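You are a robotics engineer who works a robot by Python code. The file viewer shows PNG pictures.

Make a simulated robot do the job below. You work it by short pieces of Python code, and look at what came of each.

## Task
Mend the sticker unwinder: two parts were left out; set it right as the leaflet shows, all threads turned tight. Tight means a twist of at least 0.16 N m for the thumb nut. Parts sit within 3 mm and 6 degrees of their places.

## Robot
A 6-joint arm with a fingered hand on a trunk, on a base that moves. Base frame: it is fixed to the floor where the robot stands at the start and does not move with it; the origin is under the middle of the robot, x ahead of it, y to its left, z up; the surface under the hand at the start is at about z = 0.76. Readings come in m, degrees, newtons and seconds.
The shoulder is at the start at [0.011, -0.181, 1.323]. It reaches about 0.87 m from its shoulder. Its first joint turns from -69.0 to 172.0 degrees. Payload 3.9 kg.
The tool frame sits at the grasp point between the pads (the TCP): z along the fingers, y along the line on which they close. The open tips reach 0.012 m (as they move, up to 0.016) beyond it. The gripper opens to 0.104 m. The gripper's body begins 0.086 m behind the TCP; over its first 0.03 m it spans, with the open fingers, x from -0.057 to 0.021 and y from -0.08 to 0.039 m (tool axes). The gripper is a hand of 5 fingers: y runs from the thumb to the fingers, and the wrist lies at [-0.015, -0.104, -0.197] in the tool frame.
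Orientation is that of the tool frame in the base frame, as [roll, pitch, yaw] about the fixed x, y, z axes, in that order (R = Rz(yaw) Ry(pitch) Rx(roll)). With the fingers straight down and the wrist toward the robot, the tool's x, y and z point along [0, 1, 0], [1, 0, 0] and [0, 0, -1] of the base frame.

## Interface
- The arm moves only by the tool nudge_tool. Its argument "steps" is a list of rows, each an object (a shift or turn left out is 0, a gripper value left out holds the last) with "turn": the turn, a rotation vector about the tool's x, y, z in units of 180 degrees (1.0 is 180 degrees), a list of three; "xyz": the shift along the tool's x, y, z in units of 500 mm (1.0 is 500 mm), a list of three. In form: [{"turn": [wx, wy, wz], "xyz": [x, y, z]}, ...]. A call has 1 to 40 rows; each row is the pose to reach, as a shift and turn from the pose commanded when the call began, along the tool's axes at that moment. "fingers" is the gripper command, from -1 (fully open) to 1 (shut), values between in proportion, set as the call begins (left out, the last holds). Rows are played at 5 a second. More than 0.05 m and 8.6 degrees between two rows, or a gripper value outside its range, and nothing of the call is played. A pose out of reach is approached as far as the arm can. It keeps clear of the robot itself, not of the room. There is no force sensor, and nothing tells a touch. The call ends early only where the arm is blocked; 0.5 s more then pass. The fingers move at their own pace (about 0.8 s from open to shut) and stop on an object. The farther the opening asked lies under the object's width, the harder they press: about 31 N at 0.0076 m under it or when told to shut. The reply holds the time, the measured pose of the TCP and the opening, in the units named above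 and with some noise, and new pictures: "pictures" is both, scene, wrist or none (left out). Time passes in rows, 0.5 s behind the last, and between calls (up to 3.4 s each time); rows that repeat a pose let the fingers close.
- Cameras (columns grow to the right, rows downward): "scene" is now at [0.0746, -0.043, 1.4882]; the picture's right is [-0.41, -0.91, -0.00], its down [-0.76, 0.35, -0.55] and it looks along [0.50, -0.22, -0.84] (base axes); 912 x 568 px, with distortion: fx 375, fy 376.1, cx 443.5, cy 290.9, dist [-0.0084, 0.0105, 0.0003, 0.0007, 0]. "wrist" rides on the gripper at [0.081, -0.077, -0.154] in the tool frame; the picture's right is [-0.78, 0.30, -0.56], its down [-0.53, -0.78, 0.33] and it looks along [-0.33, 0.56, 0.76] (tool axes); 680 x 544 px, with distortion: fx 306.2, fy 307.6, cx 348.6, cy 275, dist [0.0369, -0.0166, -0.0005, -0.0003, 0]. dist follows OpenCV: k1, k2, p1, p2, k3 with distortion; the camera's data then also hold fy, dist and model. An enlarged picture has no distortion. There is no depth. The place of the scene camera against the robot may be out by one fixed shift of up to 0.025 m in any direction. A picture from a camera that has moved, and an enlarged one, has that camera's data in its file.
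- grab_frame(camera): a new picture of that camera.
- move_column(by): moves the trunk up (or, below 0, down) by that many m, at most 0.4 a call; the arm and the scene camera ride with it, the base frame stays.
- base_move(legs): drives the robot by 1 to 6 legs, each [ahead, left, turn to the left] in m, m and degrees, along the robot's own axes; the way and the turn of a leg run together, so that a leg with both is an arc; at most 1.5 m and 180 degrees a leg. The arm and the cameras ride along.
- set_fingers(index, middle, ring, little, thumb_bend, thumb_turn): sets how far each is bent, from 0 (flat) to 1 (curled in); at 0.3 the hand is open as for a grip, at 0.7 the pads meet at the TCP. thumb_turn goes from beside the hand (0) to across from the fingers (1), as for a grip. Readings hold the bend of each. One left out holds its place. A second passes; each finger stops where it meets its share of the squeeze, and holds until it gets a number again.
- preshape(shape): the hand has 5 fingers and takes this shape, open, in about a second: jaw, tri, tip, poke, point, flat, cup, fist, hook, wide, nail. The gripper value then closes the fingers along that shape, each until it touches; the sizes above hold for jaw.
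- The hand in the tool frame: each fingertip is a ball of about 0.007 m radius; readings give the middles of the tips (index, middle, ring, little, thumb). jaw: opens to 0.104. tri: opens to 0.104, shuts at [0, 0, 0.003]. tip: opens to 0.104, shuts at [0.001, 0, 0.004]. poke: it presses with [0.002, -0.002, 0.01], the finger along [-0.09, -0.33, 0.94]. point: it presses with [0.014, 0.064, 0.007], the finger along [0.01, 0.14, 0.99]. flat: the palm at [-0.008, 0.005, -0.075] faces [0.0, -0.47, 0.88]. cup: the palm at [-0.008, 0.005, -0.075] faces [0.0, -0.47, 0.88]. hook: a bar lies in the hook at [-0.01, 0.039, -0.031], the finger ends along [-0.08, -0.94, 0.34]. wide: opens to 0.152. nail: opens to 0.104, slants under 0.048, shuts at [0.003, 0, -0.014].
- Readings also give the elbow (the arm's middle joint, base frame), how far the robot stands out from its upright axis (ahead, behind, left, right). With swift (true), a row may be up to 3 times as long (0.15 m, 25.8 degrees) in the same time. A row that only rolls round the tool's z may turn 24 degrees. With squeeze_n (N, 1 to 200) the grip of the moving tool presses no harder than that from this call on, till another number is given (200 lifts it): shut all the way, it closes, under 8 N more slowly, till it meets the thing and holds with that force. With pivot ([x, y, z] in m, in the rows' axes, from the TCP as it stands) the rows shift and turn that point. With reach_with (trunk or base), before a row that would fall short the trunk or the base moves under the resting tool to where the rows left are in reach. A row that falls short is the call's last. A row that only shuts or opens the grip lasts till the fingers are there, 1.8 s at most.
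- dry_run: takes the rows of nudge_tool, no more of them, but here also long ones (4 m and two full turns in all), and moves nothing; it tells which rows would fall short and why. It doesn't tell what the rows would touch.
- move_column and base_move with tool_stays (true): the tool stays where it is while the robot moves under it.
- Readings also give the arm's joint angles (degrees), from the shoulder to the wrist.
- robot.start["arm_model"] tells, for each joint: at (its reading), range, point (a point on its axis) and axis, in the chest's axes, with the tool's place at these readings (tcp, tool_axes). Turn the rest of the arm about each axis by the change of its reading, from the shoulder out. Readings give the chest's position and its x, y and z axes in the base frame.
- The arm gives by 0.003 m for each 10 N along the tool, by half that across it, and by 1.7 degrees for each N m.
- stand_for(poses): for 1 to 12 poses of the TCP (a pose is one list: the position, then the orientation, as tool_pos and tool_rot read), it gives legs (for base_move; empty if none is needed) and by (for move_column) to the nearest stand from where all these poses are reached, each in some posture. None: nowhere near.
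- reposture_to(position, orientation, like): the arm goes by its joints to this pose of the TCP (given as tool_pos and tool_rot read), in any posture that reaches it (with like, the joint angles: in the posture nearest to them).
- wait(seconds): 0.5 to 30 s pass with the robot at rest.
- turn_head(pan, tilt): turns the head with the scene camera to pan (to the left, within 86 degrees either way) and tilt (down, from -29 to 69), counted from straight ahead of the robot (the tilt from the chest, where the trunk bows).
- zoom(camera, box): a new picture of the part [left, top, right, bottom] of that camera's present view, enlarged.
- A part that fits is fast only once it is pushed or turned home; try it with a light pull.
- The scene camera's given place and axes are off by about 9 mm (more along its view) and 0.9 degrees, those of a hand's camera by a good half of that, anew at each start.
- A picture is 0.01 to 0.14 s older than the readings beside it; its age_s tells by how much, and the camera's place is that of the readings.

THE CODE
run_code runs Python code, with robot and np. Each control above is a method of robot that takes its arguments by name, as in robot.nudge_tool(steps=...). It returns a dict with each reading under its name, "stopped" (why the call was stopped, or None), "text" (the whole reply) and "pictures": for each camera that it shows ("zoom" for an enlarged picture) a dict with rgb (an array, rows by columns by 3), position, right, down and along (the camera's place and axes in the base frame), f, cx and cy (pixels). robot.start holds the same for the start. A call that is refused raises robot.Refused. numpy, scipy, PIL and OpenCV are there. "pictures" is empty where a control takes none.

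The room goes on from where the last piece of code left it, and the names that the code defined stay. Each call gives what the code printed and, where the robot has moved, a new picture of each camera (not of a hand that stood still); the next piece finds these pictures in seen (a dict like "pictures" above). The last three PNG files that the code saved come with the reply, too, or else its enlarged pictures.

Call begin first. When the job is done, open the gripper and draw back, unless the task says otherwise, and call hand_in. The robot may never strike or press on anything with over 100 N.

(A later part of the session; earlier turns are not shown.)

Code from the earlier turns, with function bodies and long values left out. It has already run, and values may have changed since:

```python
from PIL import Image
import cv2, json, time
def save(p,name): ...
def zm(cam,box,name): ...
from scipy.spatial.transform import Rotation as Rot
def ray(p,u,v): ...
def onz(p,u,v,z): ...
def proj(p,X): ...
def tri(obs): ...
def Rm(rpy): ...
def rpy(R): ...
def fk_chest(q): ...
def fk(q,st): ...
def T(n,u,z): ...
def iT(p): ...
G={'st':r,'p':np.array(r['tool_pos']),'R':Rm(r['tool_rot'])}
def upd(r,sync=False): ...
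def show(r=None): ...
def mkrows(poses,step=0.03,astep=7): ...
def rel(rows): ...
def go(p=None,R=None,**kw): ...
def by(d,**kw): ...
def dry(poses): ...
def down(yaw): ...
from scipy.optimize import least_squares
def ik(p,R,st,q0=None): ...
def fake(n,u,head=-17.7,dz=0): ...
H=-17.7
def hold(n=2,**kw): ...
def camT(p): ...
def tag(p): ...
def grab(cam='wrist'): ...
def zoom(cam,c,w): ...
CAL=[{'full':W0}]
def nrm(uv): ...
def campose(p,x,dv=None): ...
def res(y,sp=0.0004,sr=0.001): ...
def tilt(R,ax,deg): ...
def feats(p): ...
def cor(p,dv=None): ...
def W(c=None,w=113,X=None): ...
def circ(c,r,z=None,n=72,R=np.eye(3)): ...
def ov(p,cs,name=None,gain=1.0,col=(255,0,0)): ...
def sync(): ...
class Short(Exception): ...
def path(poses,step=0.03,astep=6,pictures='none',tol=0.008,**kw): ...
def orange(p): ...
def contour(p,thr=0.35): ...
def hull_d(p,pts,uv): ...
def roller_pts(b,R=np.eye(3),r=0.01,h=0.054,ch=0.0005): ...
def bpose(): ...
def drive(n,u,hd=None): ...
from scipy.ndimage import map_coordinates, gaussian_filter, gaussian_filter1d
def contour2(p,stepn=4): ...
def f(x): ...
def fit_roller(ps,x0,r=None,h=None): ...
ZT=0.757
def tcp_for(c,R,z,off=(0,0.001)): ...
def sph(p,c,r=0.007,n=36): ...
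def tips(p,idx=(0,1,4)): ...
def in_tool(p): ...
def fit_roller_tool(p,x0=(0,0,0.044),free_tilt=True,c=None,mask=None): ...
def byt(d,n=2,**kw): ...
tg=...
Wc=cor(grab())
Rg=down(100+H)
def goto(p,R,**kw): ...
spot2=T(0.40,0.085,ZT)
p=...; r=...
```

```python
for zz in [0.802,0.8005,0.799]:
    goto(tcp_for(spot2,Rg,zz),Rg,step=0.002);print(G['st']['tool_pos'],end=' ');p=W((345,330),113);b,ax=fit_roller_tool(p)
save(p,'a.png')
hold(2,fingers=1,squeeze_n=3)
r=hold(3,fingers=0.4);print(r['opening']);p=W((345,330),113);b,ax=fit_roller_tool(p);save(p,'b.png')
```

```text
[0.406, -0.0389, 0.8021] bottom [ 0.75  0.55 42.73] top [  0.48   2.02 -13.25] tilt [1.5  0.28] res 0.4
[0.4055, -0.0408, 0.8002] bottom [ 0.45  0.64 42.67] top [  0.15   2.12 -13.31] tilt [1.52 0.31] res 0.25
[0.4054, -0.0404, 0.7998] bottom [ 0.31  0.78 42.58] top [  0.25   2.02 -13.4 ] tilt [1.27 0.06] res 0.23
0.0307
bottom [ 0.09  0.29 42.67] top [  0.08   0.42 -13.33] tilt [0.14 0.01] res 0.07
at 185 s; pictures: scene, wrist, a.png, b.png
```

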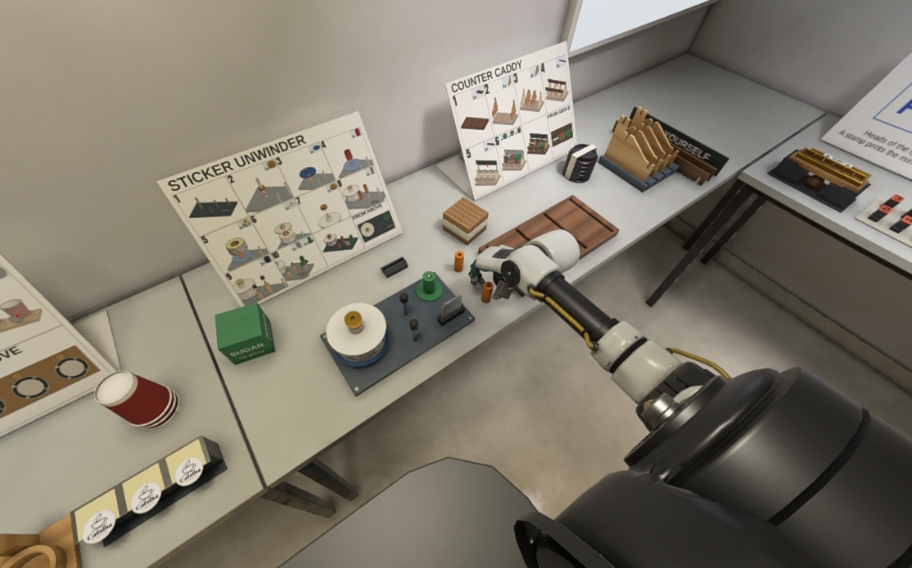

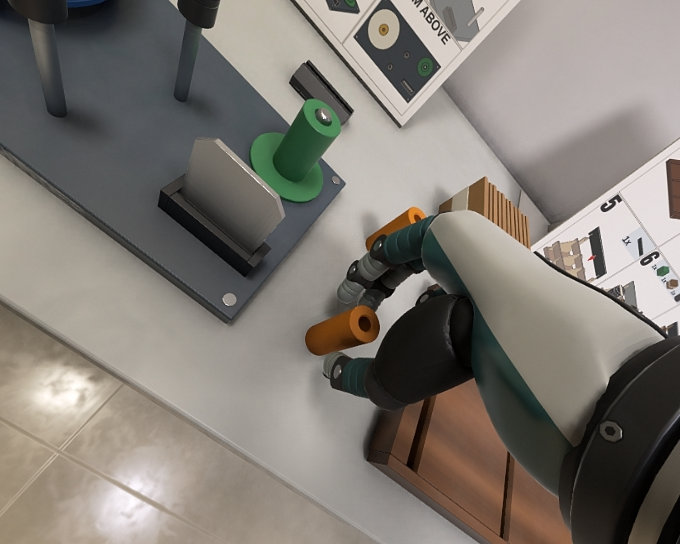

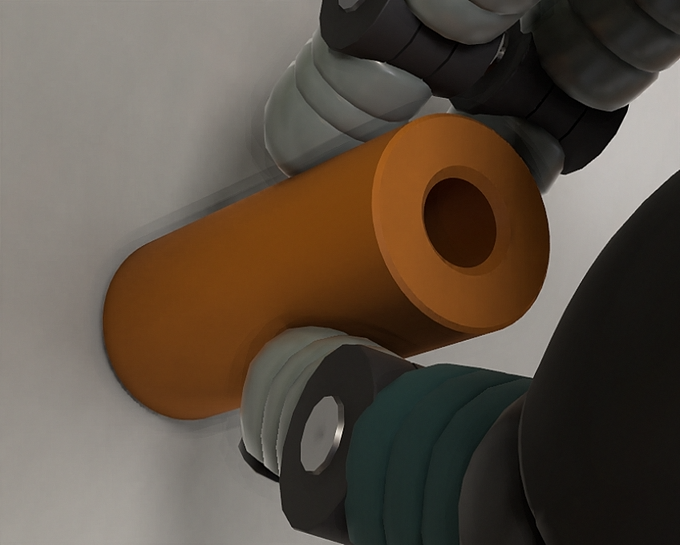

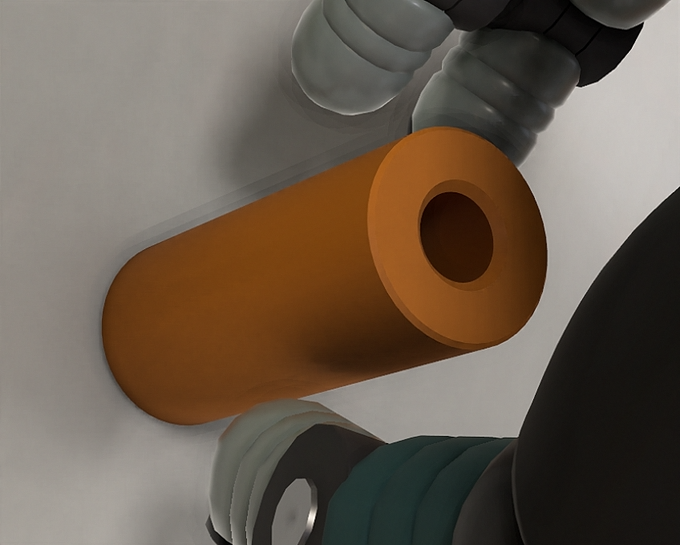

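```python
R2G=(G['p'].copy(),G['R'].copy())
hold(2,fingers=0.2);by([0,0,0.05],step=0.012);by([0,0,0.09],step=0.025)
nut=T(0.450,0.377,0.876)
print(dry([(nut+[0,0,.06],down(160+H)),(nut+[0,0,-.003],down(160+H)),(nut+[0,0,-.003],down(130+H)),(nut+[0,0,-.003],down(100+H)),(nut+[0,0,-.003],down(90+H))]))
for yw in [170,160,130,100,90]: print(yw,np.round(ik(nut,down(yw+H),G['st'])[0]))
goto(T(0.43,0.30,0.94),down(100+H));show();N1=W(X=nut);save(N1,'a.png')
goto(T(0.45,0.36,0.93),down(150+H));show();N2=W(X=nut);save(N2,'b.png')
```

```text
would fall short: row 4, 5 (row 4: the arm would meet the robot's body; short by 0.0 m and 14.0 degrees; no clear posture reaches the last pose from here; it does with the base 0.0 m ahead and 0.1 to the left; it does with the tool turned by [13.0, 7.0, 0.0] degrees about the base axes; with reach_with the robot looks for a place from which the rows are in reach)
fingertips at the last pose, as now bent (base frame): [[0.573, 0.223, 0.869], [0.568, 0.207, 0.869], [0.529, 0.202, 0.929], [0.525, 0.192, 0.935], [0.516, 0.232, 0.87]]
170 [  21.    3.    0.   90.   40. -101.  -69.]
160 [ 18.   3.   0.  94.  37. -97. -61.]
130 [ 10.  -3.   0. 103.  20. -84. -37.]
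100 [  6. -13.   0. 104.  -6. -74. -13.]
90 [  6. -17.   0. 103. -15. -71.  -4.]
t 192.7 pos [0.501, 0.1554, 0.9407] rot [180.0, 0.2, 82.3] open 0.039 err mm [0.2 0.3 0.7] q [6.5, 1.9, 0.0, 118.3, 7.5, -87.8, -7.7]
t 196.3 pos [0.5389, 0.2071, 0.9296] rot [-179.9, 0.2, 132.3] open 0.039 err mm [ 0.8  0.9 -0.4] q [17.8, 4.2, 0.0, 105.1, 35.9, -99.7, -47.2]
at 196 s; pictures: scene, wrist, a.png, b.png
```

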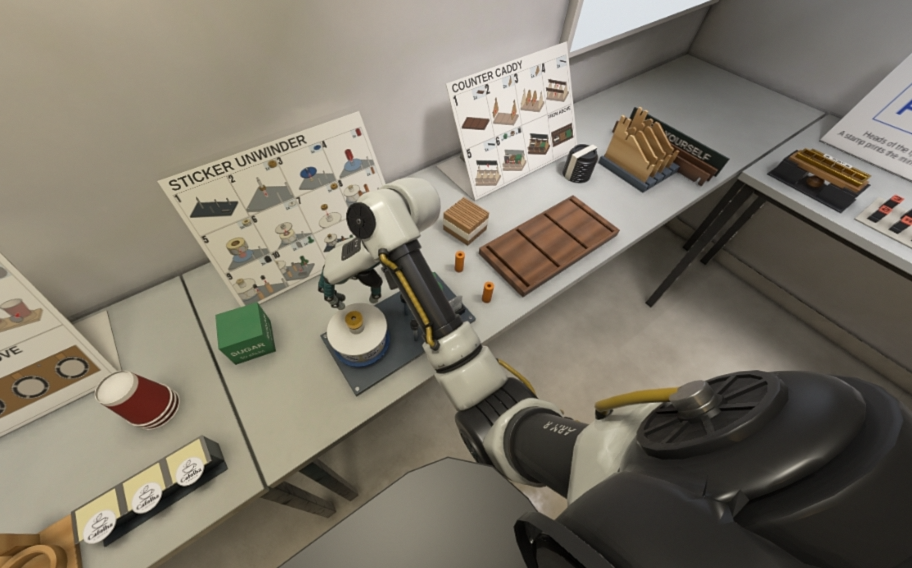

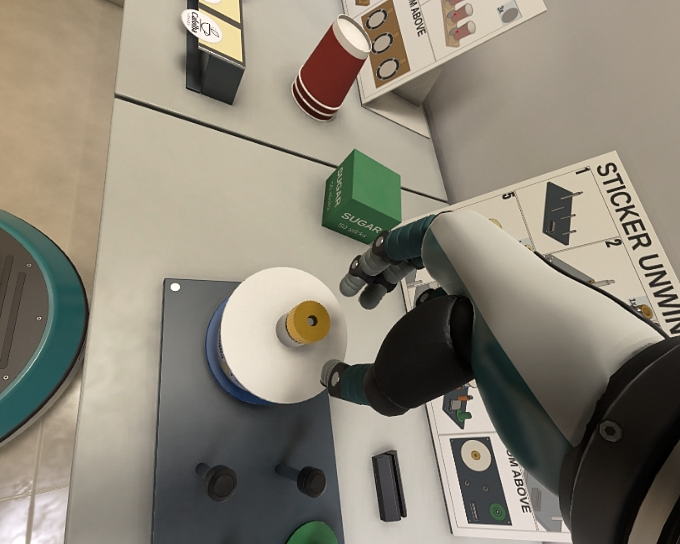

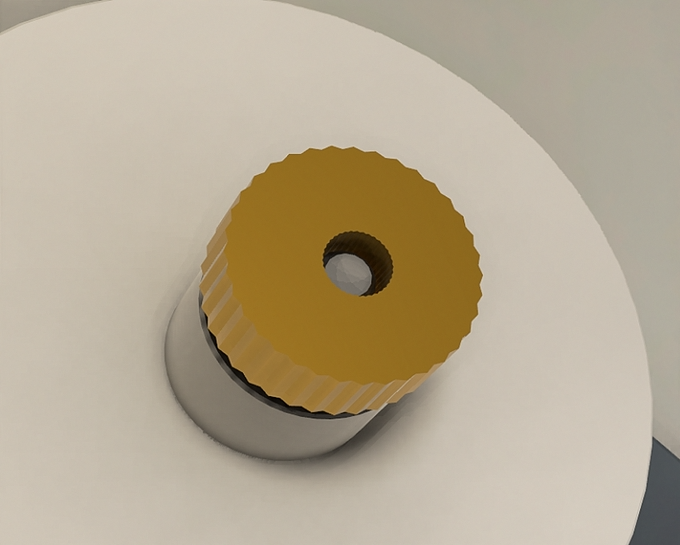

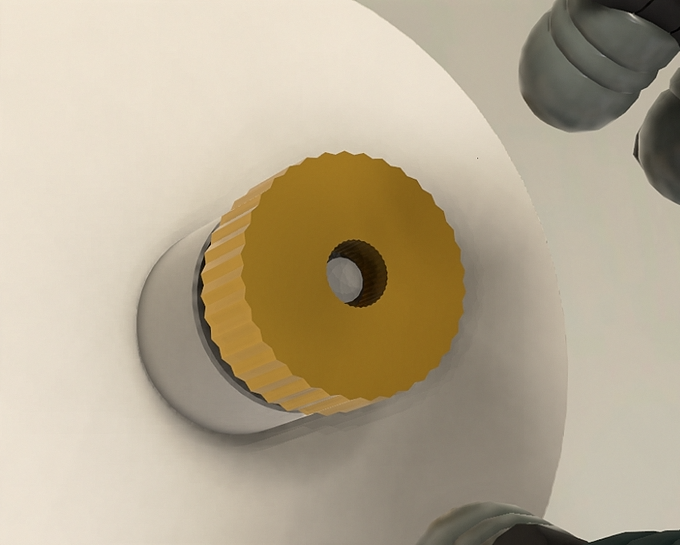

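```python
X,e=tri([(N1,357.5,263.5),(N2,357,273.5)]);print(iT(X),e)
nut=X
ims=[ov(p,[circ(X,0.015,n=72),circ(X,0.004,n=24),circ(X-[0,0,.012],0.015,n=72),circ(X-[0,0,.014],0.014,n=72),circ(X-[0,0,.030],0.014,n=72)]) for p in (N1,N2)]
Image.fromarray(np.hstack(ims)).save('a.png')
L=cor(grab())
z=zoom('scene',(330,240),110);save(z,'b.png')
z=zoom('wrist',(475,430),113);save(z,'c.png')
```

```text
[0.4503 0.3761 0.8796] [np.float64(0.00015155989859602702), np.float64(0.00015155989859605776)]
at 196 s; pictures: a.png, b.png, c.png
```

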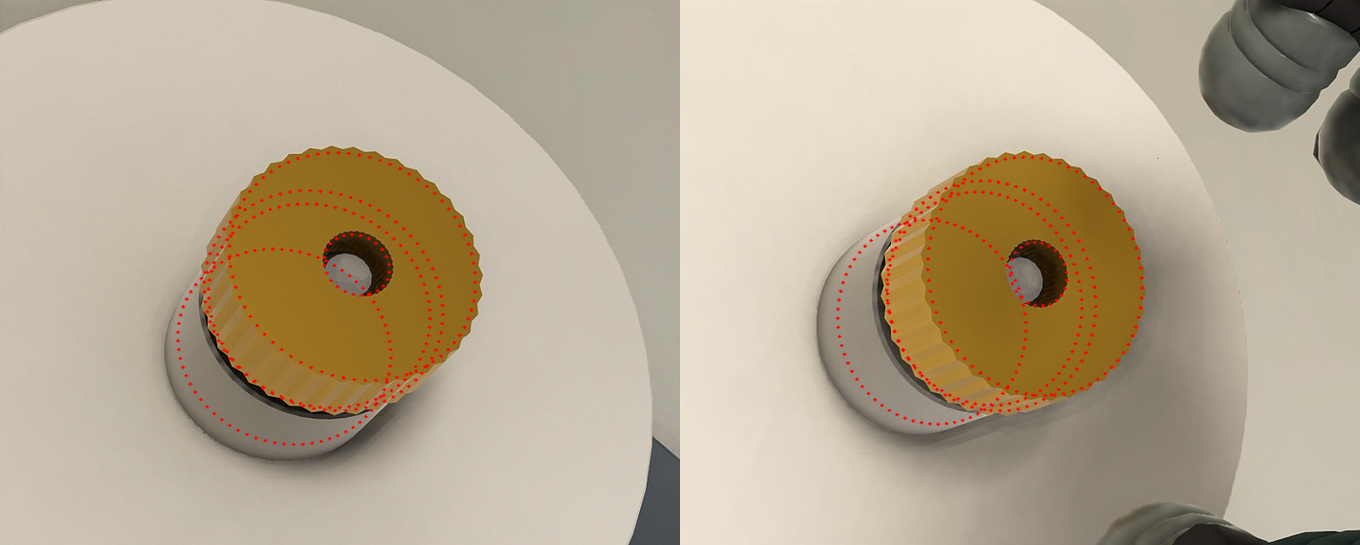

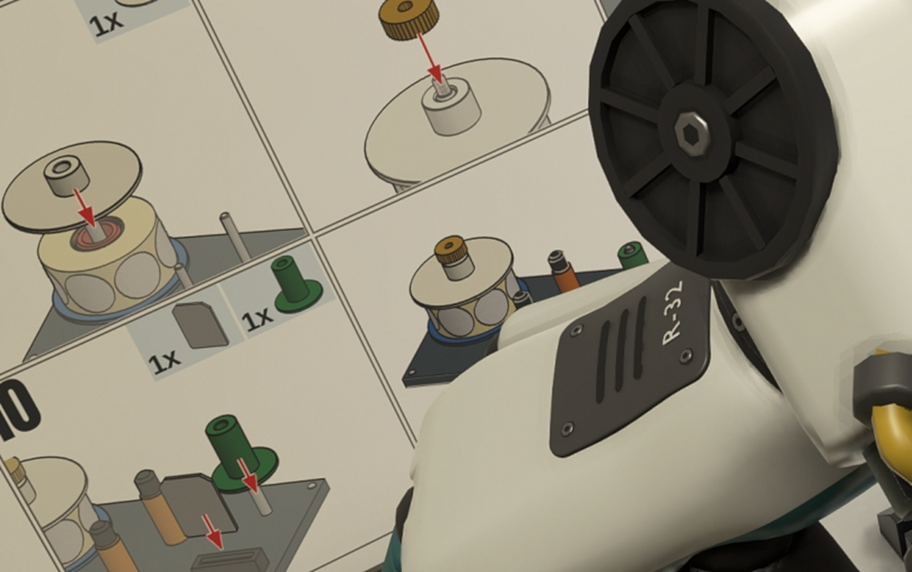

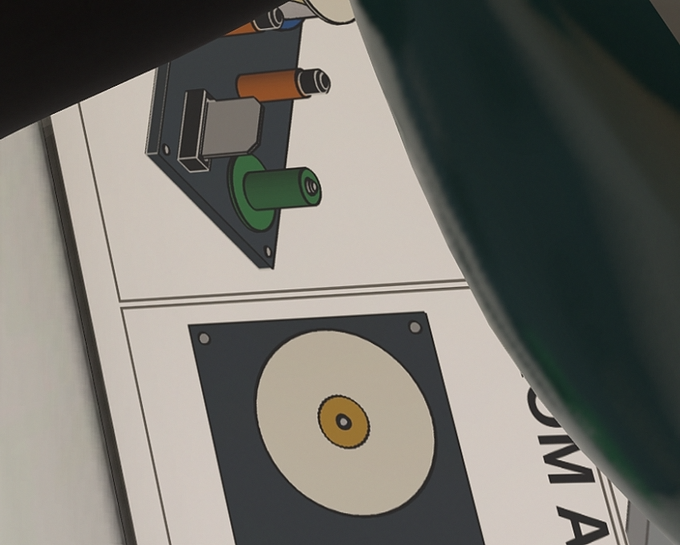

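```python
def plane_polar(q,c,R,rs,ths):
    pts=np.array(c)+np.stack([np.outer(np.cos(ths),rs),np.outer(np.sin(ths),rs),np.zeros((len(ths),len(rs)))],-1).reshape(-1,3)@R.T
    uv=proj(q,pts);return uv.reshape(len(ths),len(rs),2)
def nut_fit(p,c0,verbose=True,thr=None):
    # tool frame; c0 = guess of top centre in the tool frame (z fixed)
    q=in_tool(p);c=np.array(c0,float);B=gaussian_filter(p['rgb'][...,2].astype(float),0.7)
    ths=np.radians(np.arange(0,360,0.5));rs=np.arange(0.0125,0.0185,0.00002)
    top=None
    for it in range(3):
        uv=plane_polar(q,c,np.eye(3),rs,ths)
        Bp=map_coordinates(B,[uv[...,1],uv[...,0]],order=1,mode='nearest')
        base=np.median(Bp[:,:20]);above=Bp>base+(thr or 25)
        ok=above.any(1)&~above[:,0];re=rs[np.argmax(above,1)]
        A=np.c_[np.ones(len(ths)),np.cos(ths),np.sin(ths)];w=ok.copy()
        for k in range(5):
            co=np.linalg.lstsq(A[w],re[w],rcond=None)[0];w=ok&(np.abs(re-A@co)<max(0.0005,0.0015-0.0003*k))
        c[:2]+=co[1:]
    d=(re-A@co)*w
    amps={n:abs(np.sum(d*np.exp(-1j*n*ths)))/w.sum()*2 for n in range(28,48)};n=max(amps,key=amps.get)
    ph=-np.angle(np.sum(d*np.exp(-1j*NT*ths)))/NT
    if verbose: print('nut c',np.round(c*1e3,2),'r',round(co[0]*1e3,2),'N',n,'amp',round(amps[n]*1e3,2),'phase',round(np.degrees(ph),2),'frac',round(w.mean(),2))
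    return c,co[0],np.degrees(ph)
NT=36
def tl(X): return G['R'].T@(np.array(X)-G['p'])
def ptool(X): return proj(in_tool(CAL[0]['full']),X)
Rn=down(160+H);nut=T(0.4505,0.3765,0.877)
hold(2,fingers=0.05)
NV=[]
for zz in [0.93,0.895]:
    goto(tcp_for(nut,Rn,zz,(0,0.0015)),Rn,step=0.012);show();c0=tl(nut);p=W(ptool(c0));NV.append((p,c0));nut_fit(p,c0)
save(p,'a.png')
```

```text
t 198.8 pos [0.5432, 0.222, 0.9294] rot [-179.9, 0.1, 142.4] open 0.0471 err mm [ 0.5  1.4 -0.6] q [20.7, 2.6, 0.0, 101.7, 38.2, -104.4, -55.2]
nut c [-1.42  1.97 53.  ] r 15.82 N 36 amp 0.17 phase -0.91 frac 1.0
t 200.3 pos [0.5431, 0.2209, 0.8942] rot [-179.9, 0.0, 142.4] open 0.0471 err mm [ 0.4  0.3 -0.8] q [18.9, 2.3, 0.0, 97.4, 37.2, -99.5, -58.9]
nut c [-1.56  2.1  18.  ] r 15.84 N 36 amp 0.18 phase -0.91 frac 1.0
at 200 s; pictures: scene, wrist, a.png
```

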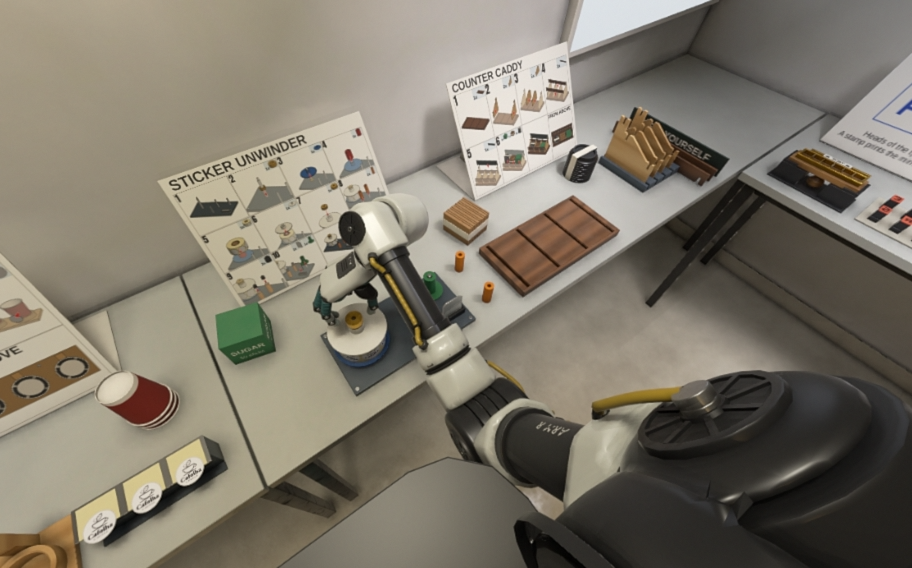

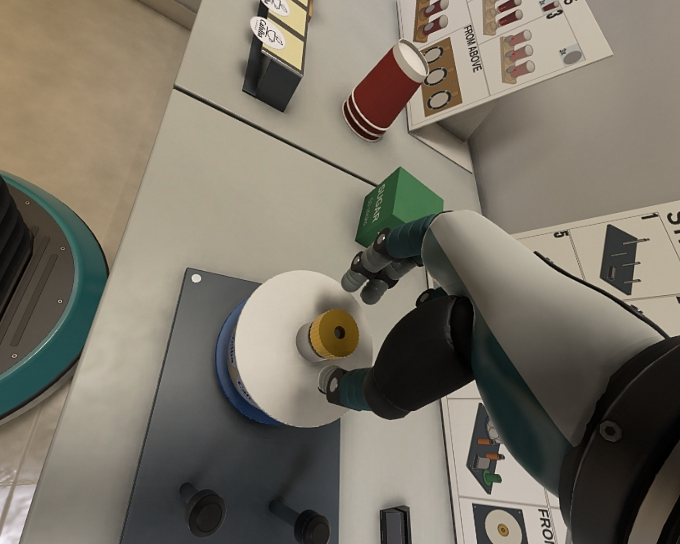

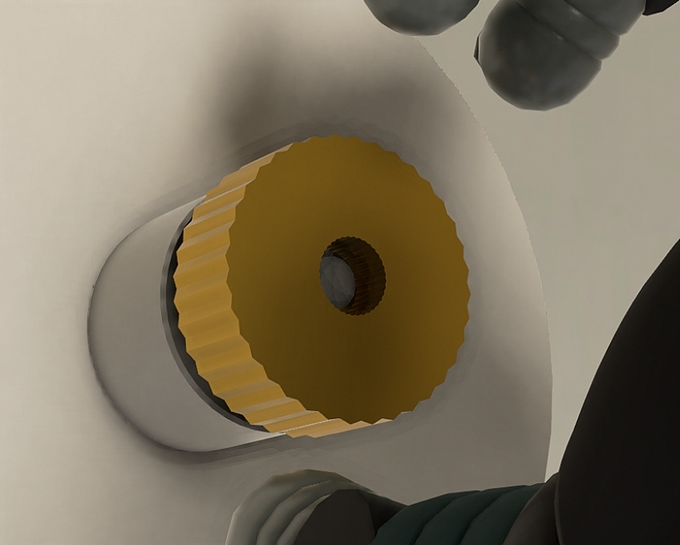

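```python
byt([-0.0015,0.0005,0]);go(np.r_[G['p'][:2],0.8735],step=0.007);hold(2)
c0=np.array([0,.0015,-.0035]);p=W(ptool(c0));c,rr,ph=nut_fit(p,c0);F0=grab()
hold(1,fingers=1,squeeze_n=7);hold(2);r=hold(3,fingers=1,squeeze_n=12);print(r['opening'],r['fingertips']);show()
p=W(ptool(c0));c,rr,ph=nut_fit(p,c0);save(p,'a.png')
```

```text
nut c [ 0.29  2.01 -3.5 ] r 15.69 N 36 amp 0.18 phase -0.93 frac 1.0
0.0239 [[0.0086, 0.0191, 0.0045], [-0.0096, 0.0198, 0.0034], [-0.0256, -0.0059, -0.0653], [-0.0364, -0.0058, -0.0699], [-0.001, -0.0209, 0.003]]
t 205.7 pos [0.5452, 0.2212, 0.874] rot [-180.0, 0.1, 142.5] open 0.0239 err mm [1.  1.1 0.5] q [18.4, 2.3, 0.0, 94.0, 37.0, -96.4, -61.3]
nut c [-0.01  1.5  -3.5 ] r 15.84 N 36 amp 0.13 phase -1.0 frac 0.79
at 206 s; pictures: scene, wrist, a.png
```

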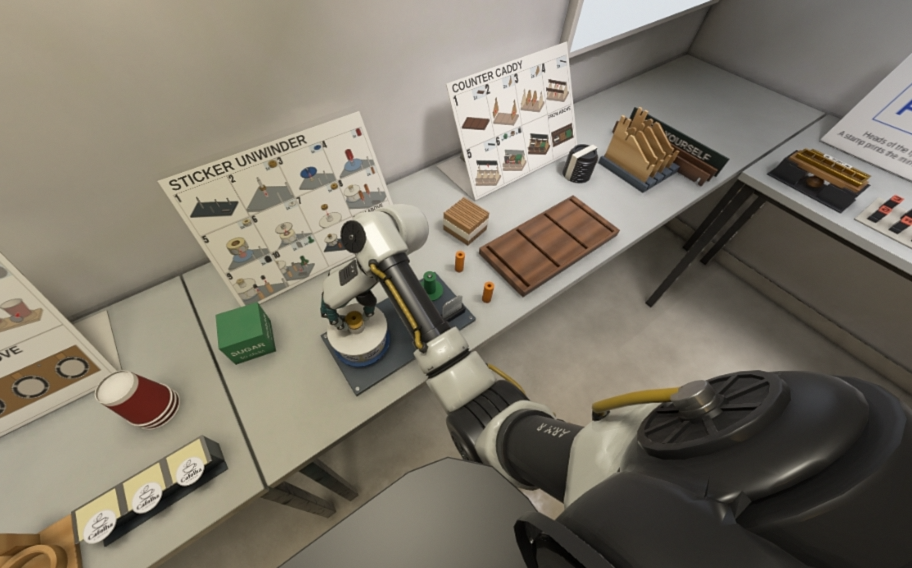

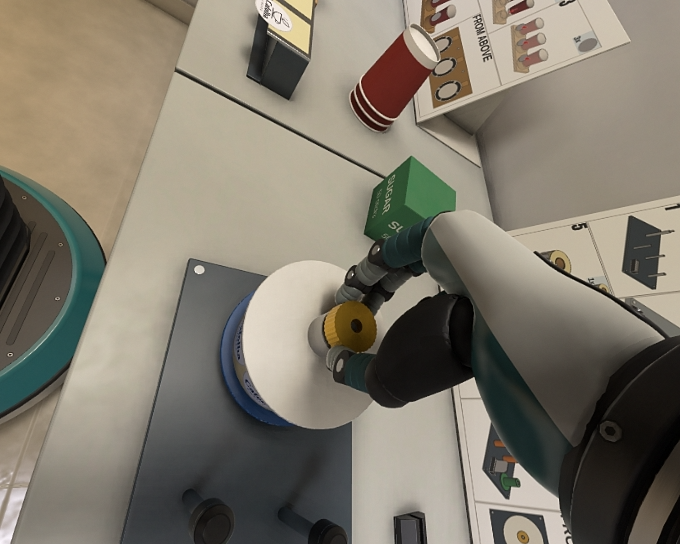

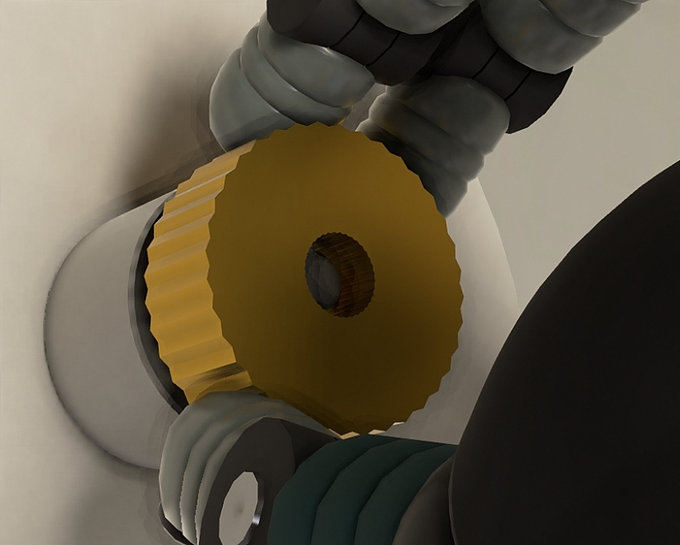

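```python
def twist(deg,piv=(0,.0015,0),n=2,**kw):
    pv=G['p']+G['R']@np.array(piv);R=G['R']@Rot.from_rotvec([0,0,np.radians(deg)]).as_matrix()
    go(pv-R@np.array(piv),R,astep=2.5,**kw);return hold(n)
tot=0;nutrot=0;last=ph
for i in range(8):
    r=twist(2.5);tot+=2.5
    p=W(ptool(c0));c,rr,ph=nut_fit(p,c0,verbose=False);dph=(ph-last+5)%10-5;last=ph;nutrot+=2.5+dph
    print('hand',tot,'nut',round(nutrot,2),'c',np.round(c*1e3,2),'yaw read',round(rpy(p['tR'])[2],2),'cmd',round(rpy(G['R'])[2],2),r['opening'],np.array(r['fingertips'])[[0,1,4]].ravel()*1e3)
save(p,'a.png')
```

```text
hand 2.5 nut 0.06 c [-0.37  1.58 -3.5 ] yaw read 139.99 cmd 139.8 0.0233 [  8.6  19.1   4.5  -9.6  19.8   3.4  -2.1 -20.4   3.2]
hand 5.0 nut 0.09 c [-0.74  1.7  -3.5 ] yaw read 137.67 cmd 137.3 0.0227 [  8.9  18.5   3.3  -9.6  19.8   3.4  -2.1 -20.4   3.2]
hand 7.5 nut 0.32 c [-0.59  1.8  -3.5 ] yaw read 135.3 cmd 134.8 0.0239 [  8.9  18.5   3.3  -8.1  20.8   4.5  -2.  -20.4   2.4]
hand 10.0 nut 0.13 c [-1.47  1.73 -3.5 ] yaw read 132.49 cmd 132.3 0.023 [ 10.1  17.6   3.8  -9.1  21.    3.1   1.9 -19.2   2.2]
hand 12.5 nut 0.51 c [-1.91  1.56 -3.5 ] yaw read 130.16 cmd 129.8 0.0228 [ 10.4  17.5   4.2  -9.1  21.    3.1   0.6 -18.3   2.6]
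hand 15.0 nut 0.56 c [-2.45  1.73 -3.5 ] yaw read 127.51 cmd 127.3 0.0227 [ 10.4  17.5   4.2  -9.1  21.    3.1  -0.9 -19.2   2.6]
hand 17.5 nut 0.71 c [-2.79  1.68 -3.5 ] yaw read 125.39 cmd 124.8 0.0223 [ 10.4  17.5   4.2  -9.1  21.    3.1  -0.9 -19.2   2.6]
hand 20.0 nut 0.67 c [-2.86  1.56 -3.5 ] yaw read 122.88 cmd 122.3 0.0219 [  9.8  16.6   4.8  -9.1  21.    3.1  -0.6 -18.8   2.4]
at 214 s; pictures: scene, wrist, a.png
```

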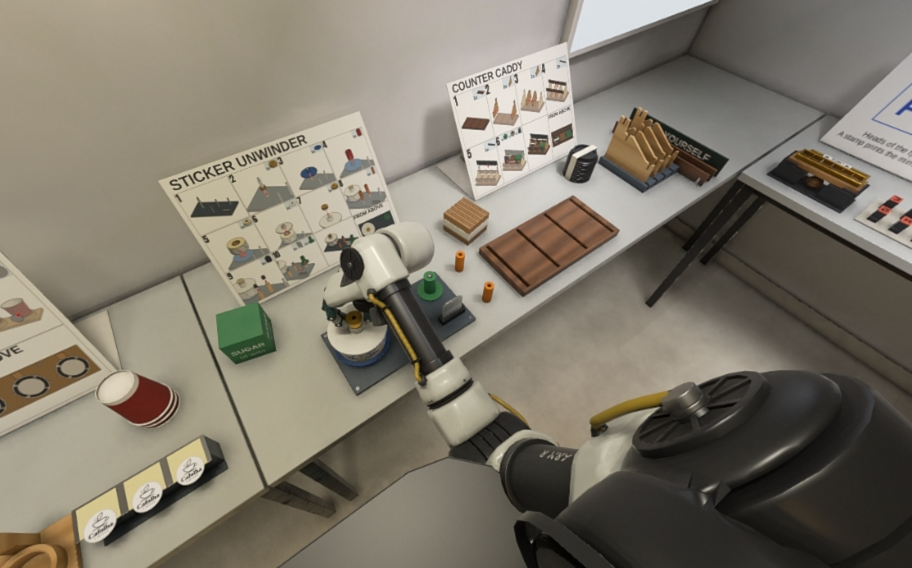

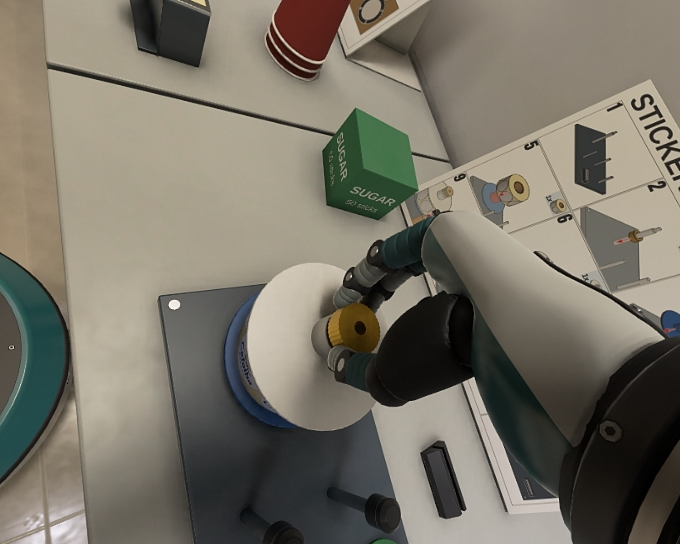

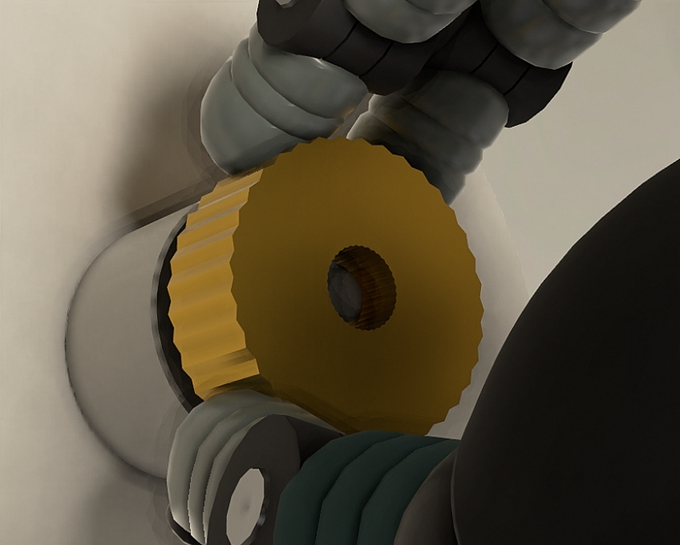

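```python
ya=rpy(grab()['tR'])[2];q1=G['st']['joint angles'];pa=W(ptool(c0));ca_,_,pha=nut_fit(pa,c0)
hold(4,fingers=0.1);hold(2)
yb=rpy(grab()['tR'])[2];pb=W(ptool(c0));cb_,_,phb=nut_fit(pb,c0);print(ya,yb,rpy(G['R'])[2],q1,G['st']['joint angles'])
# back to the first heading, fingers open
twist(-20);p=W(ptool(c0));c,rr,ph=nut_fit(p,c0);print(rpy(p['tR'])[2],rpy(G['R'])[2]);save(p,'a.png')
```

```text
nut c [-2.86  1.54 -3.5 ] r 15.83 N 36 amp 0.16 phase -0.34 frac 0.63
nut c [-0.32  1.6  -3.5 ] r 15.69 N 36 amp 0.18 phase -0.89 frac 1.0
122.88082306447093 122.41229586968441 122.30000000000003 [12.5, -0.8, 0.0, 101.0, 27.0, -88.0, -45.6] [12.6, -0.9, 0.0, 101.0, 26.6, -87.8, -45.3]
nut c [-0.04  1.2  -3.5 ] r 15.72 N 36 amp 0.18 phase -1.18 frac 1.0
142.1810895896405 142.3
at 219 s; pictures: scene, wrist, a.png
```

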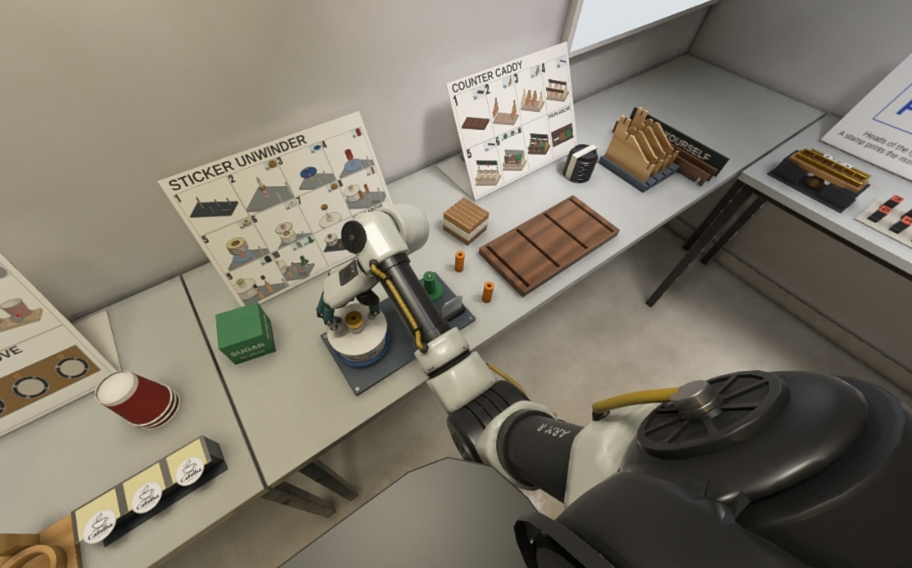

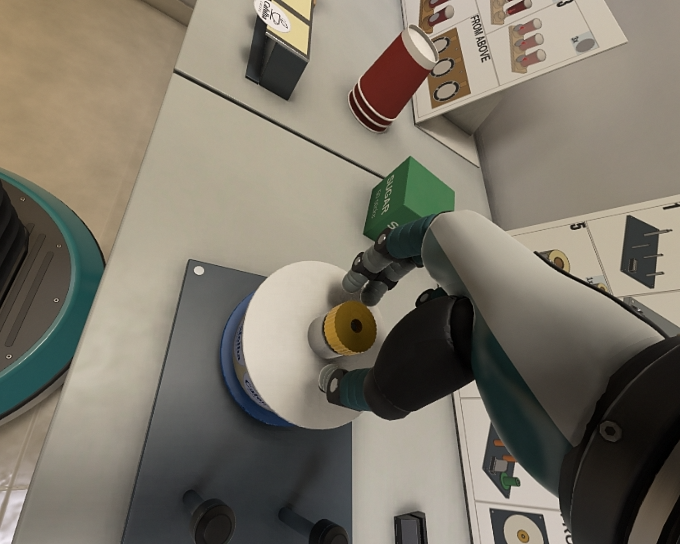

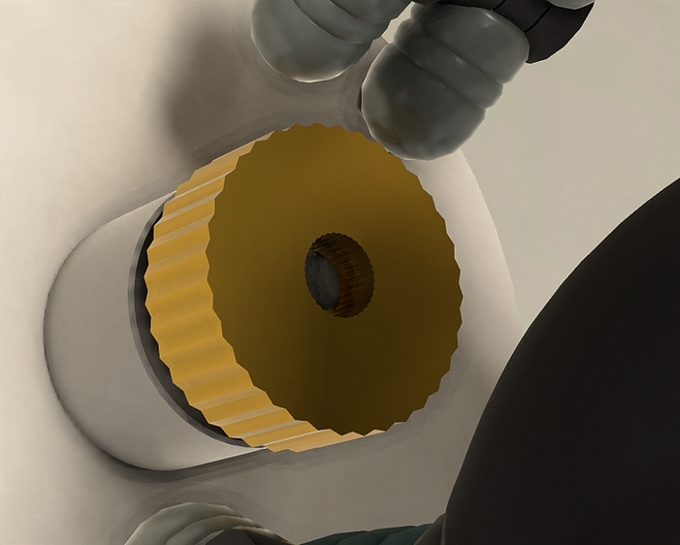

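```python
hold(1,fingers=1,squeeze_n=7);hold(2);r=hold(3,fingers=1,squeeze_n=20);print(r['opening'])
p=W(ptool(c0));c,rr,ph=nut_fit(p,c0);tot=0;nutrot=0;last=ph
for i in range(7):
    r=twist(2.5);tot+=2.5
    p=W(ptool(c0));c,rr,ph=nut_fit(p,c0,verbose=False);dph=(ph-last+5)%10-5;last=ph;nutrot+=2.5+dph
    print('hand',tot,'nut',round(nutrot,2),'c',np.round(c*1e3,2),'yaw read',round(rpy(p['tR'])[2],2),'cmd',round(rpy(G['R'])[2],2),r['opening'],np.array(r['fingertips'])[[0,1,4]].ravel()*1e3)
save(p,'a.png')
hold(4,fingers=0.05);hold(2);p=W(ptool(c0));c,rr,ph=nut_fit(p,c0);print(rpy(p['tR'])[2],'nut',nutrot+(ph-last+5)%10-5)
```

```text
0.0234
nut c [-0.05  1.2  -3.5 ] r 15.79 N 36 amp 0.11 phase -1.03 frac 0.78
hand 2.5 nut -0.33 c [-0.48  1.38 -3.5 ] yaw read 139.96 cmd 139.8 0.0229 [  9.   17.6   3.8  -8.9  19.6   4.2  -0.8 -19.1   3.1]
hand 5.0 nut -0.13 c [-0.7   1.43 -3.5 ] yaw read 137.44 cmd 137.3 0.0224 [  9.   17.6   3.8  -8.9  19.6   4.2  -2.6 -19.2   1.9]
hand 7.5 nut 0.35 c [-0.49  1.63 -3.5 ] yaw read 135.24 cmd 134.8 0.0225 [  9.8  18.    4.2  -8.4  19.6   4.7  -1.1 -19.2   1.4]
hand 10.0 nut 0.02 c [-1.72  1.2  -3.5 ] yaw read 132.53 cmd 132.3 0.0227 [  9.1  16.2   2.9  -8.4  19.6   4.7   1.6 -19.4   1.4]
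hand 12.5 nut 0.3 c [-1.98  1.13 -3.5 ] yaw read 130.36 cmd 129.8 0.0226 [  9.1  16.2   2.9  -8.4  19.6   4.7   1.6 -19.4   1.4]
hand 15.0 nut 0.41 c [-2.44  1.22 -3.5 ] yaw read 127.86 cmd 127.3 0.0226 [  8.9  15.3   3.6  -8.4  19.6   4.7  -0.2 -18.7   2.1]
hand 17.5 nut 0.84 c [-3.43  1.41 -3.5 ] yaw read 125.59 cmd 124.8 0.023 [  8.9  15.3   3.6  -8.7  19.6   4.6  -0.2 -18.7   2.1]
nut c [-0.32  1.86 -3.5 ] r 15.78 N 36 amp 0.18 phase 1.53 frac 1.0
124.83789584649641 nut 0.05068302745004871
at 232 s; pictures: scene, wrist, a.png
```

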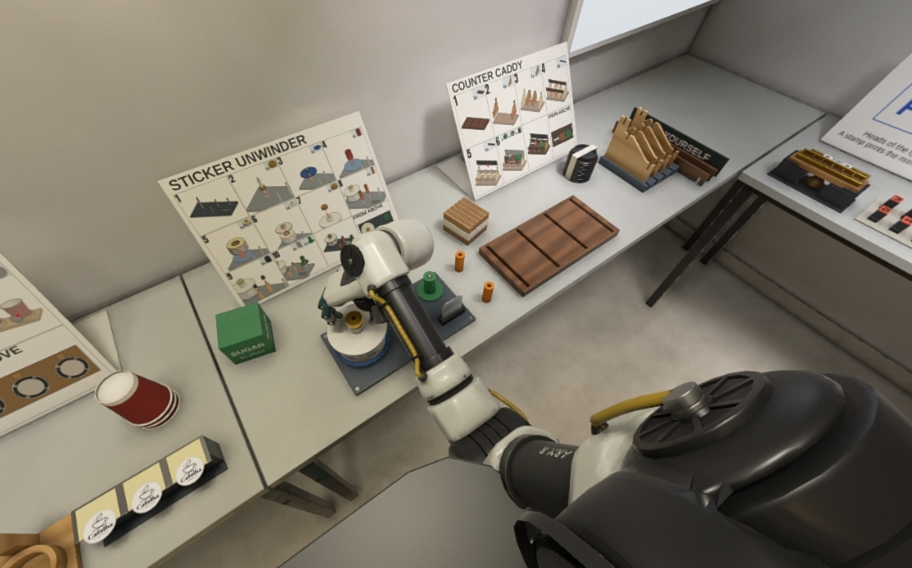

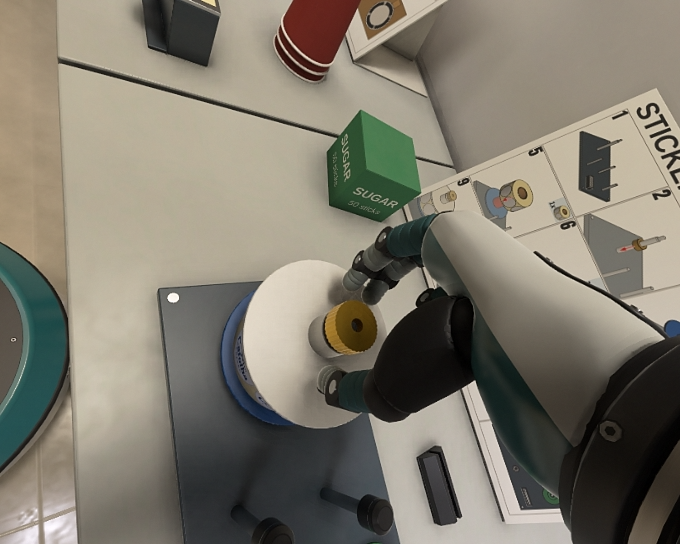

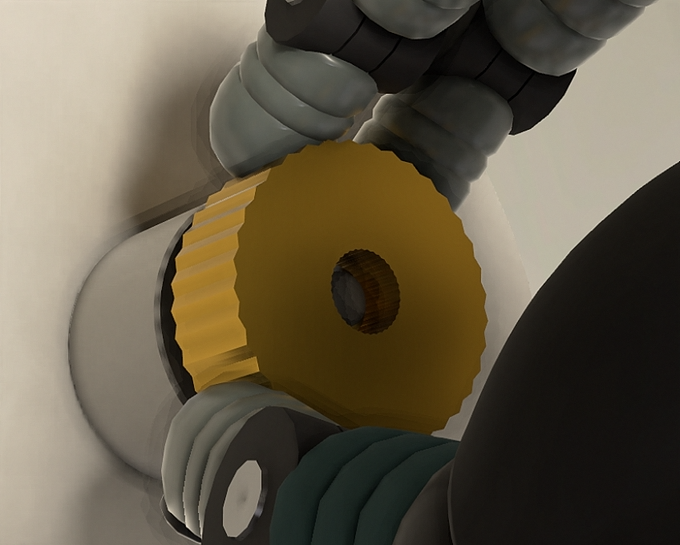

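```python
by([0,0,0.05],step=0.012)
Rg=down(100+H);cF=T(0.3945,0.278,0.845);cB=T(0.4605,0.2625,0.845)
print(dry([(cF+[0,0,.08],Rg),(cF+[0,0,-.035],Rg),(cB+[0,0,.03],Rg),(cB+[0,0,-.035],Rg)]))
goto(tcp_for(cF,Rg,0.92),Rg,step=0.02);hold(2,fingers=0.25);show()
CV=[]
for zz in [0.90,0.865]:
    goto(tcp_for(cF,Rg,zz),Rg,step=0.012);show();c0=tl(cF-[0,0,.015]);p=W(ptool(c0));CV.append((p,tl(cF)))
ov(CV[0][0],[],'a.png',gain=1.7);ov(CV[1][0],[],'b.png',gain=1.7)
```

```text
every row is in reach
fingertips at the last pose, as now bent (base frame): [[0.551, 0.116, 0.806], [0.549, 0.098, 0.806], [0.508, 0.088, 0.865], [0.505, 0.077, 0.872], [0.486, 0.116, 0.807]]
t 237.7 pos [0.4601, 0.1462, 0.9186] rot [179.9, -0.2, 82.5] open 0.04 err mm [ 0.8  1.1 -1.4] q [-2.0, 9.2, 0.0, 122.3, 13.5, -82.7, -4.1]
t 239.0 pos [0.4601, 0.1479, 0.8982] rot [179.9, -0.2, 82.5] open 0.0404 err mm [ 0.8  2.8 -1.8] q [-3.3, 8.4, 0.0, 119.9, 12.9, -79.2, -5.2]
t 240.5 pos [0.4593, 0.1475, 0.8638] rot [179.9, -0.2, 82.5] open 0.0404 err mm [-0.   2.4 -1.2] q [-4.9, 7.5, 0.0, 115.0, 12.4, -72.9, -6.9]
at 241 s; pictures: scene, wrist, a.png, b.png
```

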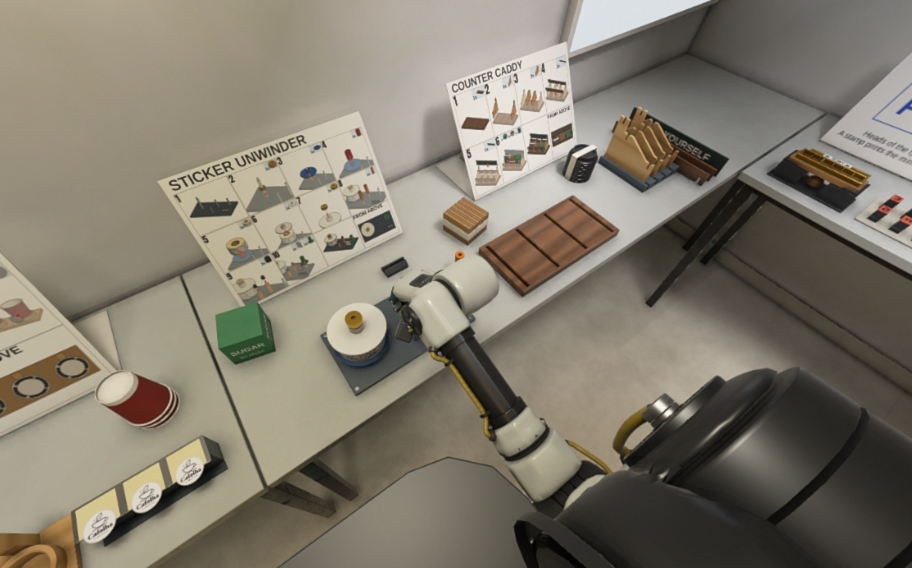

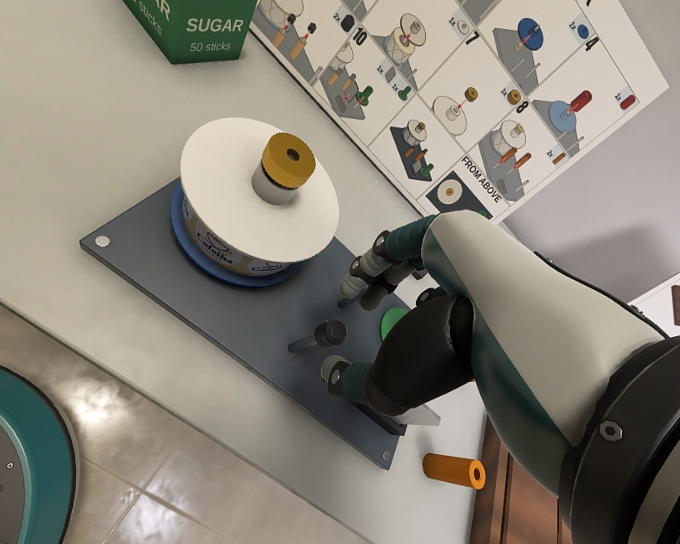

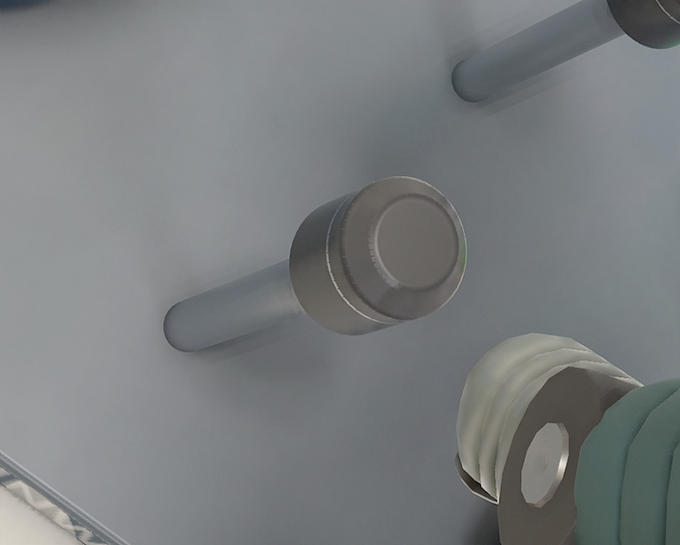

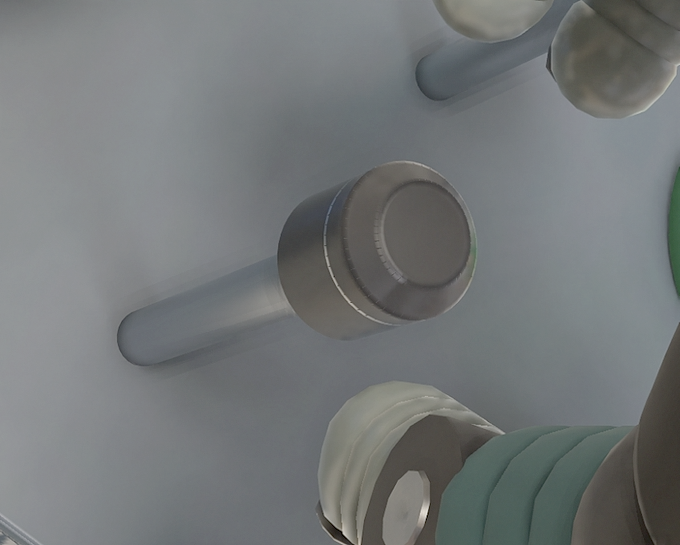

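```python
UP=np.diag([1,-1,-1.])   # part frame (z up) in the tool frame
def Rtilt(t): return Rot.from_rotvec([t[0],t[1],0]).as_matrix()@UP
def basis(q,b,ax):
    v=q['position']-b;e1=v-ax*(v@ax);D=np.linalg.norm(e1);e1/=D;return e1,np.cross(ax,e1),D
def feat_pts(q,b,ax,f):
    # f=('arc',r,h,a0,a1,n): a=0 faces the camera ; ('side',r,h0,h1,sign,n)
    e1,e2,D=basis(q,b,ax)
    if f[0]=='arc':
        a=np.radians(np.linspace(f[3],f[4],f[5]));P=b+ax*f[2]+f[1]*(np.outer(np.cos(a),e1)+np.outer(np.sin(a),e2));Tn=-np.outer(np.sin(a),e1)+np.outer(np.cos(a),e2)
    else:
        a=np.arccos(f[1]/D)*f[4];hs=np.linspace(f[2],f[3],f[5]);P=b+np.outer(hs,ax)+f[1]*(np.cos(a)*e1+np.sin(a)*e2);Tn=np.tile(ax,(f[5],1))
    u=np.atleast_2d(proj(q,P));t=np.atleast_2d(proj(q,P+Tn*1e-5))-u;t/=np.linalg.norm(t,axis=1)[:,None]
    return u,np.c_[t[:,1],-t[:,0]]
def prep(p): return gaussian_filter(np.sqrt(p['rgb'].astype(float)+8),(1,1,0))
def search(I,u,n,w,ridge=False):
    s=np.arange(-w-3,w+3.01,0.25);t=np.c_[-n[:,1],n[:,0]];pr=0
    for k in (-2,-1,0,1,2):
        P=u[:,None,:]+s[None,:,None]*n[:,None,:]+k*t[:,None,:]
        pr=pr+np.stack([map_coordinates(I[...,c],[P[...,1],P[...,0]],order=1,mode='nearest') for c in range(3)],-1)/5
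    if ridge: g=-gaussian_filter1d(pr.sum(-1),3,axis=1,order=2,truncate=6)
    else: g=np.linalg.norm(gaussian_filter1d(pr,2,axis=1,order=1),axis=-1)
    g[:,np.abs(s)>w]=0;k=np.argmax(g,1)
    return u+n*s[k][:,None],g.max(1)
def edge_fit(views,model,x0,ws=(14,7,3,2),prior=None):
    # model(x,i)-> list of (b,ax,feat,ridge)
    x=np.array(x0,float);Is=[prep(v) for v in views];qs=[in_tool(v) for v in views]
    for w in ws:
        E=[]
        for i,q in enumerate(qs):
            e=[]
            for b,ax,f,rg in model(x,i):
                u,n=feat_pts(q,b,ax,f);pt,g=search(Is[i],u,n,w,rg)
                ok=(u[:,0]>3)&(u[:,0]<676)&(u[:,1]>3)&(u[:,1]<541);e.append((pt,ok))
            E.append(e)
        def fr(x):
            out=[]
            for i,q in enumerate(qs):
                for (b,ax,f,rg),(pt,ok) in zip(model(x,i),E[i]):
                    u,n=feat_pts(q,b,ax,f);out.append(np.sum((pt-u)*n,1)*ok)
            if prior: out.append(prior(x))
            return np.concatenate(out)
        o=least_squares(fr,x,x_scale=1e-3,loss='cauchy',f_scale=max(0.6,w/5));x=o.x
    return x,np.median(np.abs(o.fun)),E
def draw(view,items,gain=1.7,E=None):
    q=in_tool(view);im=np.clip(255*(view['rgb']/255.)**(1/gain),0,255).astype(np.uint8).copy()
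    for b,ax,f,rg in items:
        for u in feat_pts(q,b,ax,f)[0]: cv2.circle(im,(int(round(u[0]*8)),int(round(u[1]*8))),8,(255,0,0),-1,cv2.LINE_AA,3)
    return im
def cap_feats(b,ax,R=.009,hs=.012,hc=.016,Ht=.019,rt=.0055):
    return [(b,ax,('arc',R,0,-80,80,24),False),(b,ax,('side',R,.001,hs,1,6),False),(b,ax,('side',R,.001,hs,-1,6),False),(b,ax,('arc',R,hs,-70,70,20),True),(b,ax,('arc',R,hc,100,260,24),False),(b,ax,('arc',rt,Ht,-170,170,30),False)]
def post_feats(b,ax,h1,r=.004):
    return [(b,ax,('arc',r,0,-75,75,12),False),(b,ax,('side',r,.006,h1,1,16),False),(b,ax,('side',r,.006,h1,-1,16),False)]
v=CV[1][0];q=in_tool(v);up=np.array([0,0,-1.])
MP={'bot':[(292,212),(280,238),(277,262),(283,292),(300,318),(322,333),(345,339)],'seam':[(338,192),(326,220),(324,245),(331,275),(345,298),(365,316),(390,324)],'sh':[(385,163),(405,161),(430,167),(455,187),(472,215),(477,245),(472,278),(455,304),(430,318)],'top':[(384,228),(470,240),(420,181),(430,286)],'pb':[(128,314),(118,330),(119,348),(130,362),(145,366)]}
def rr_(pts,c,z): return np.array([np.linalg.norm(onz(q,*u,z)[:2]-c) for u in pts])
def f(x):
    c=x[:2];zb=x[2]
    return np.r_[rr_(MP['bot'],c,zb)-.009,rr_(MP['seam'],c,zb-x[3])-.009,rr_(MP['sh'],c,zb-x[4])-.009,rr_(MP['top'],c,zb-x[5])-x[6],rr_(MP['pb'],c,zb+x[7])-x[8]]*1e4
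o=least_squares(f,[0,0,.039,.012,.016,.019,.0055,.055,.004],x_scale=1e-3);print(o.x*1e3,np.std(o.fun),CV[1][1])
```

```text
[-2.2347  4.6397 39.639  11.0327 15.4305 18.693   5.832  56.5488  4.0986] 1.2835035477185013 [0.    0.001 0.02 ]
at 241 s; pictures: none, as the robot has not moved
```

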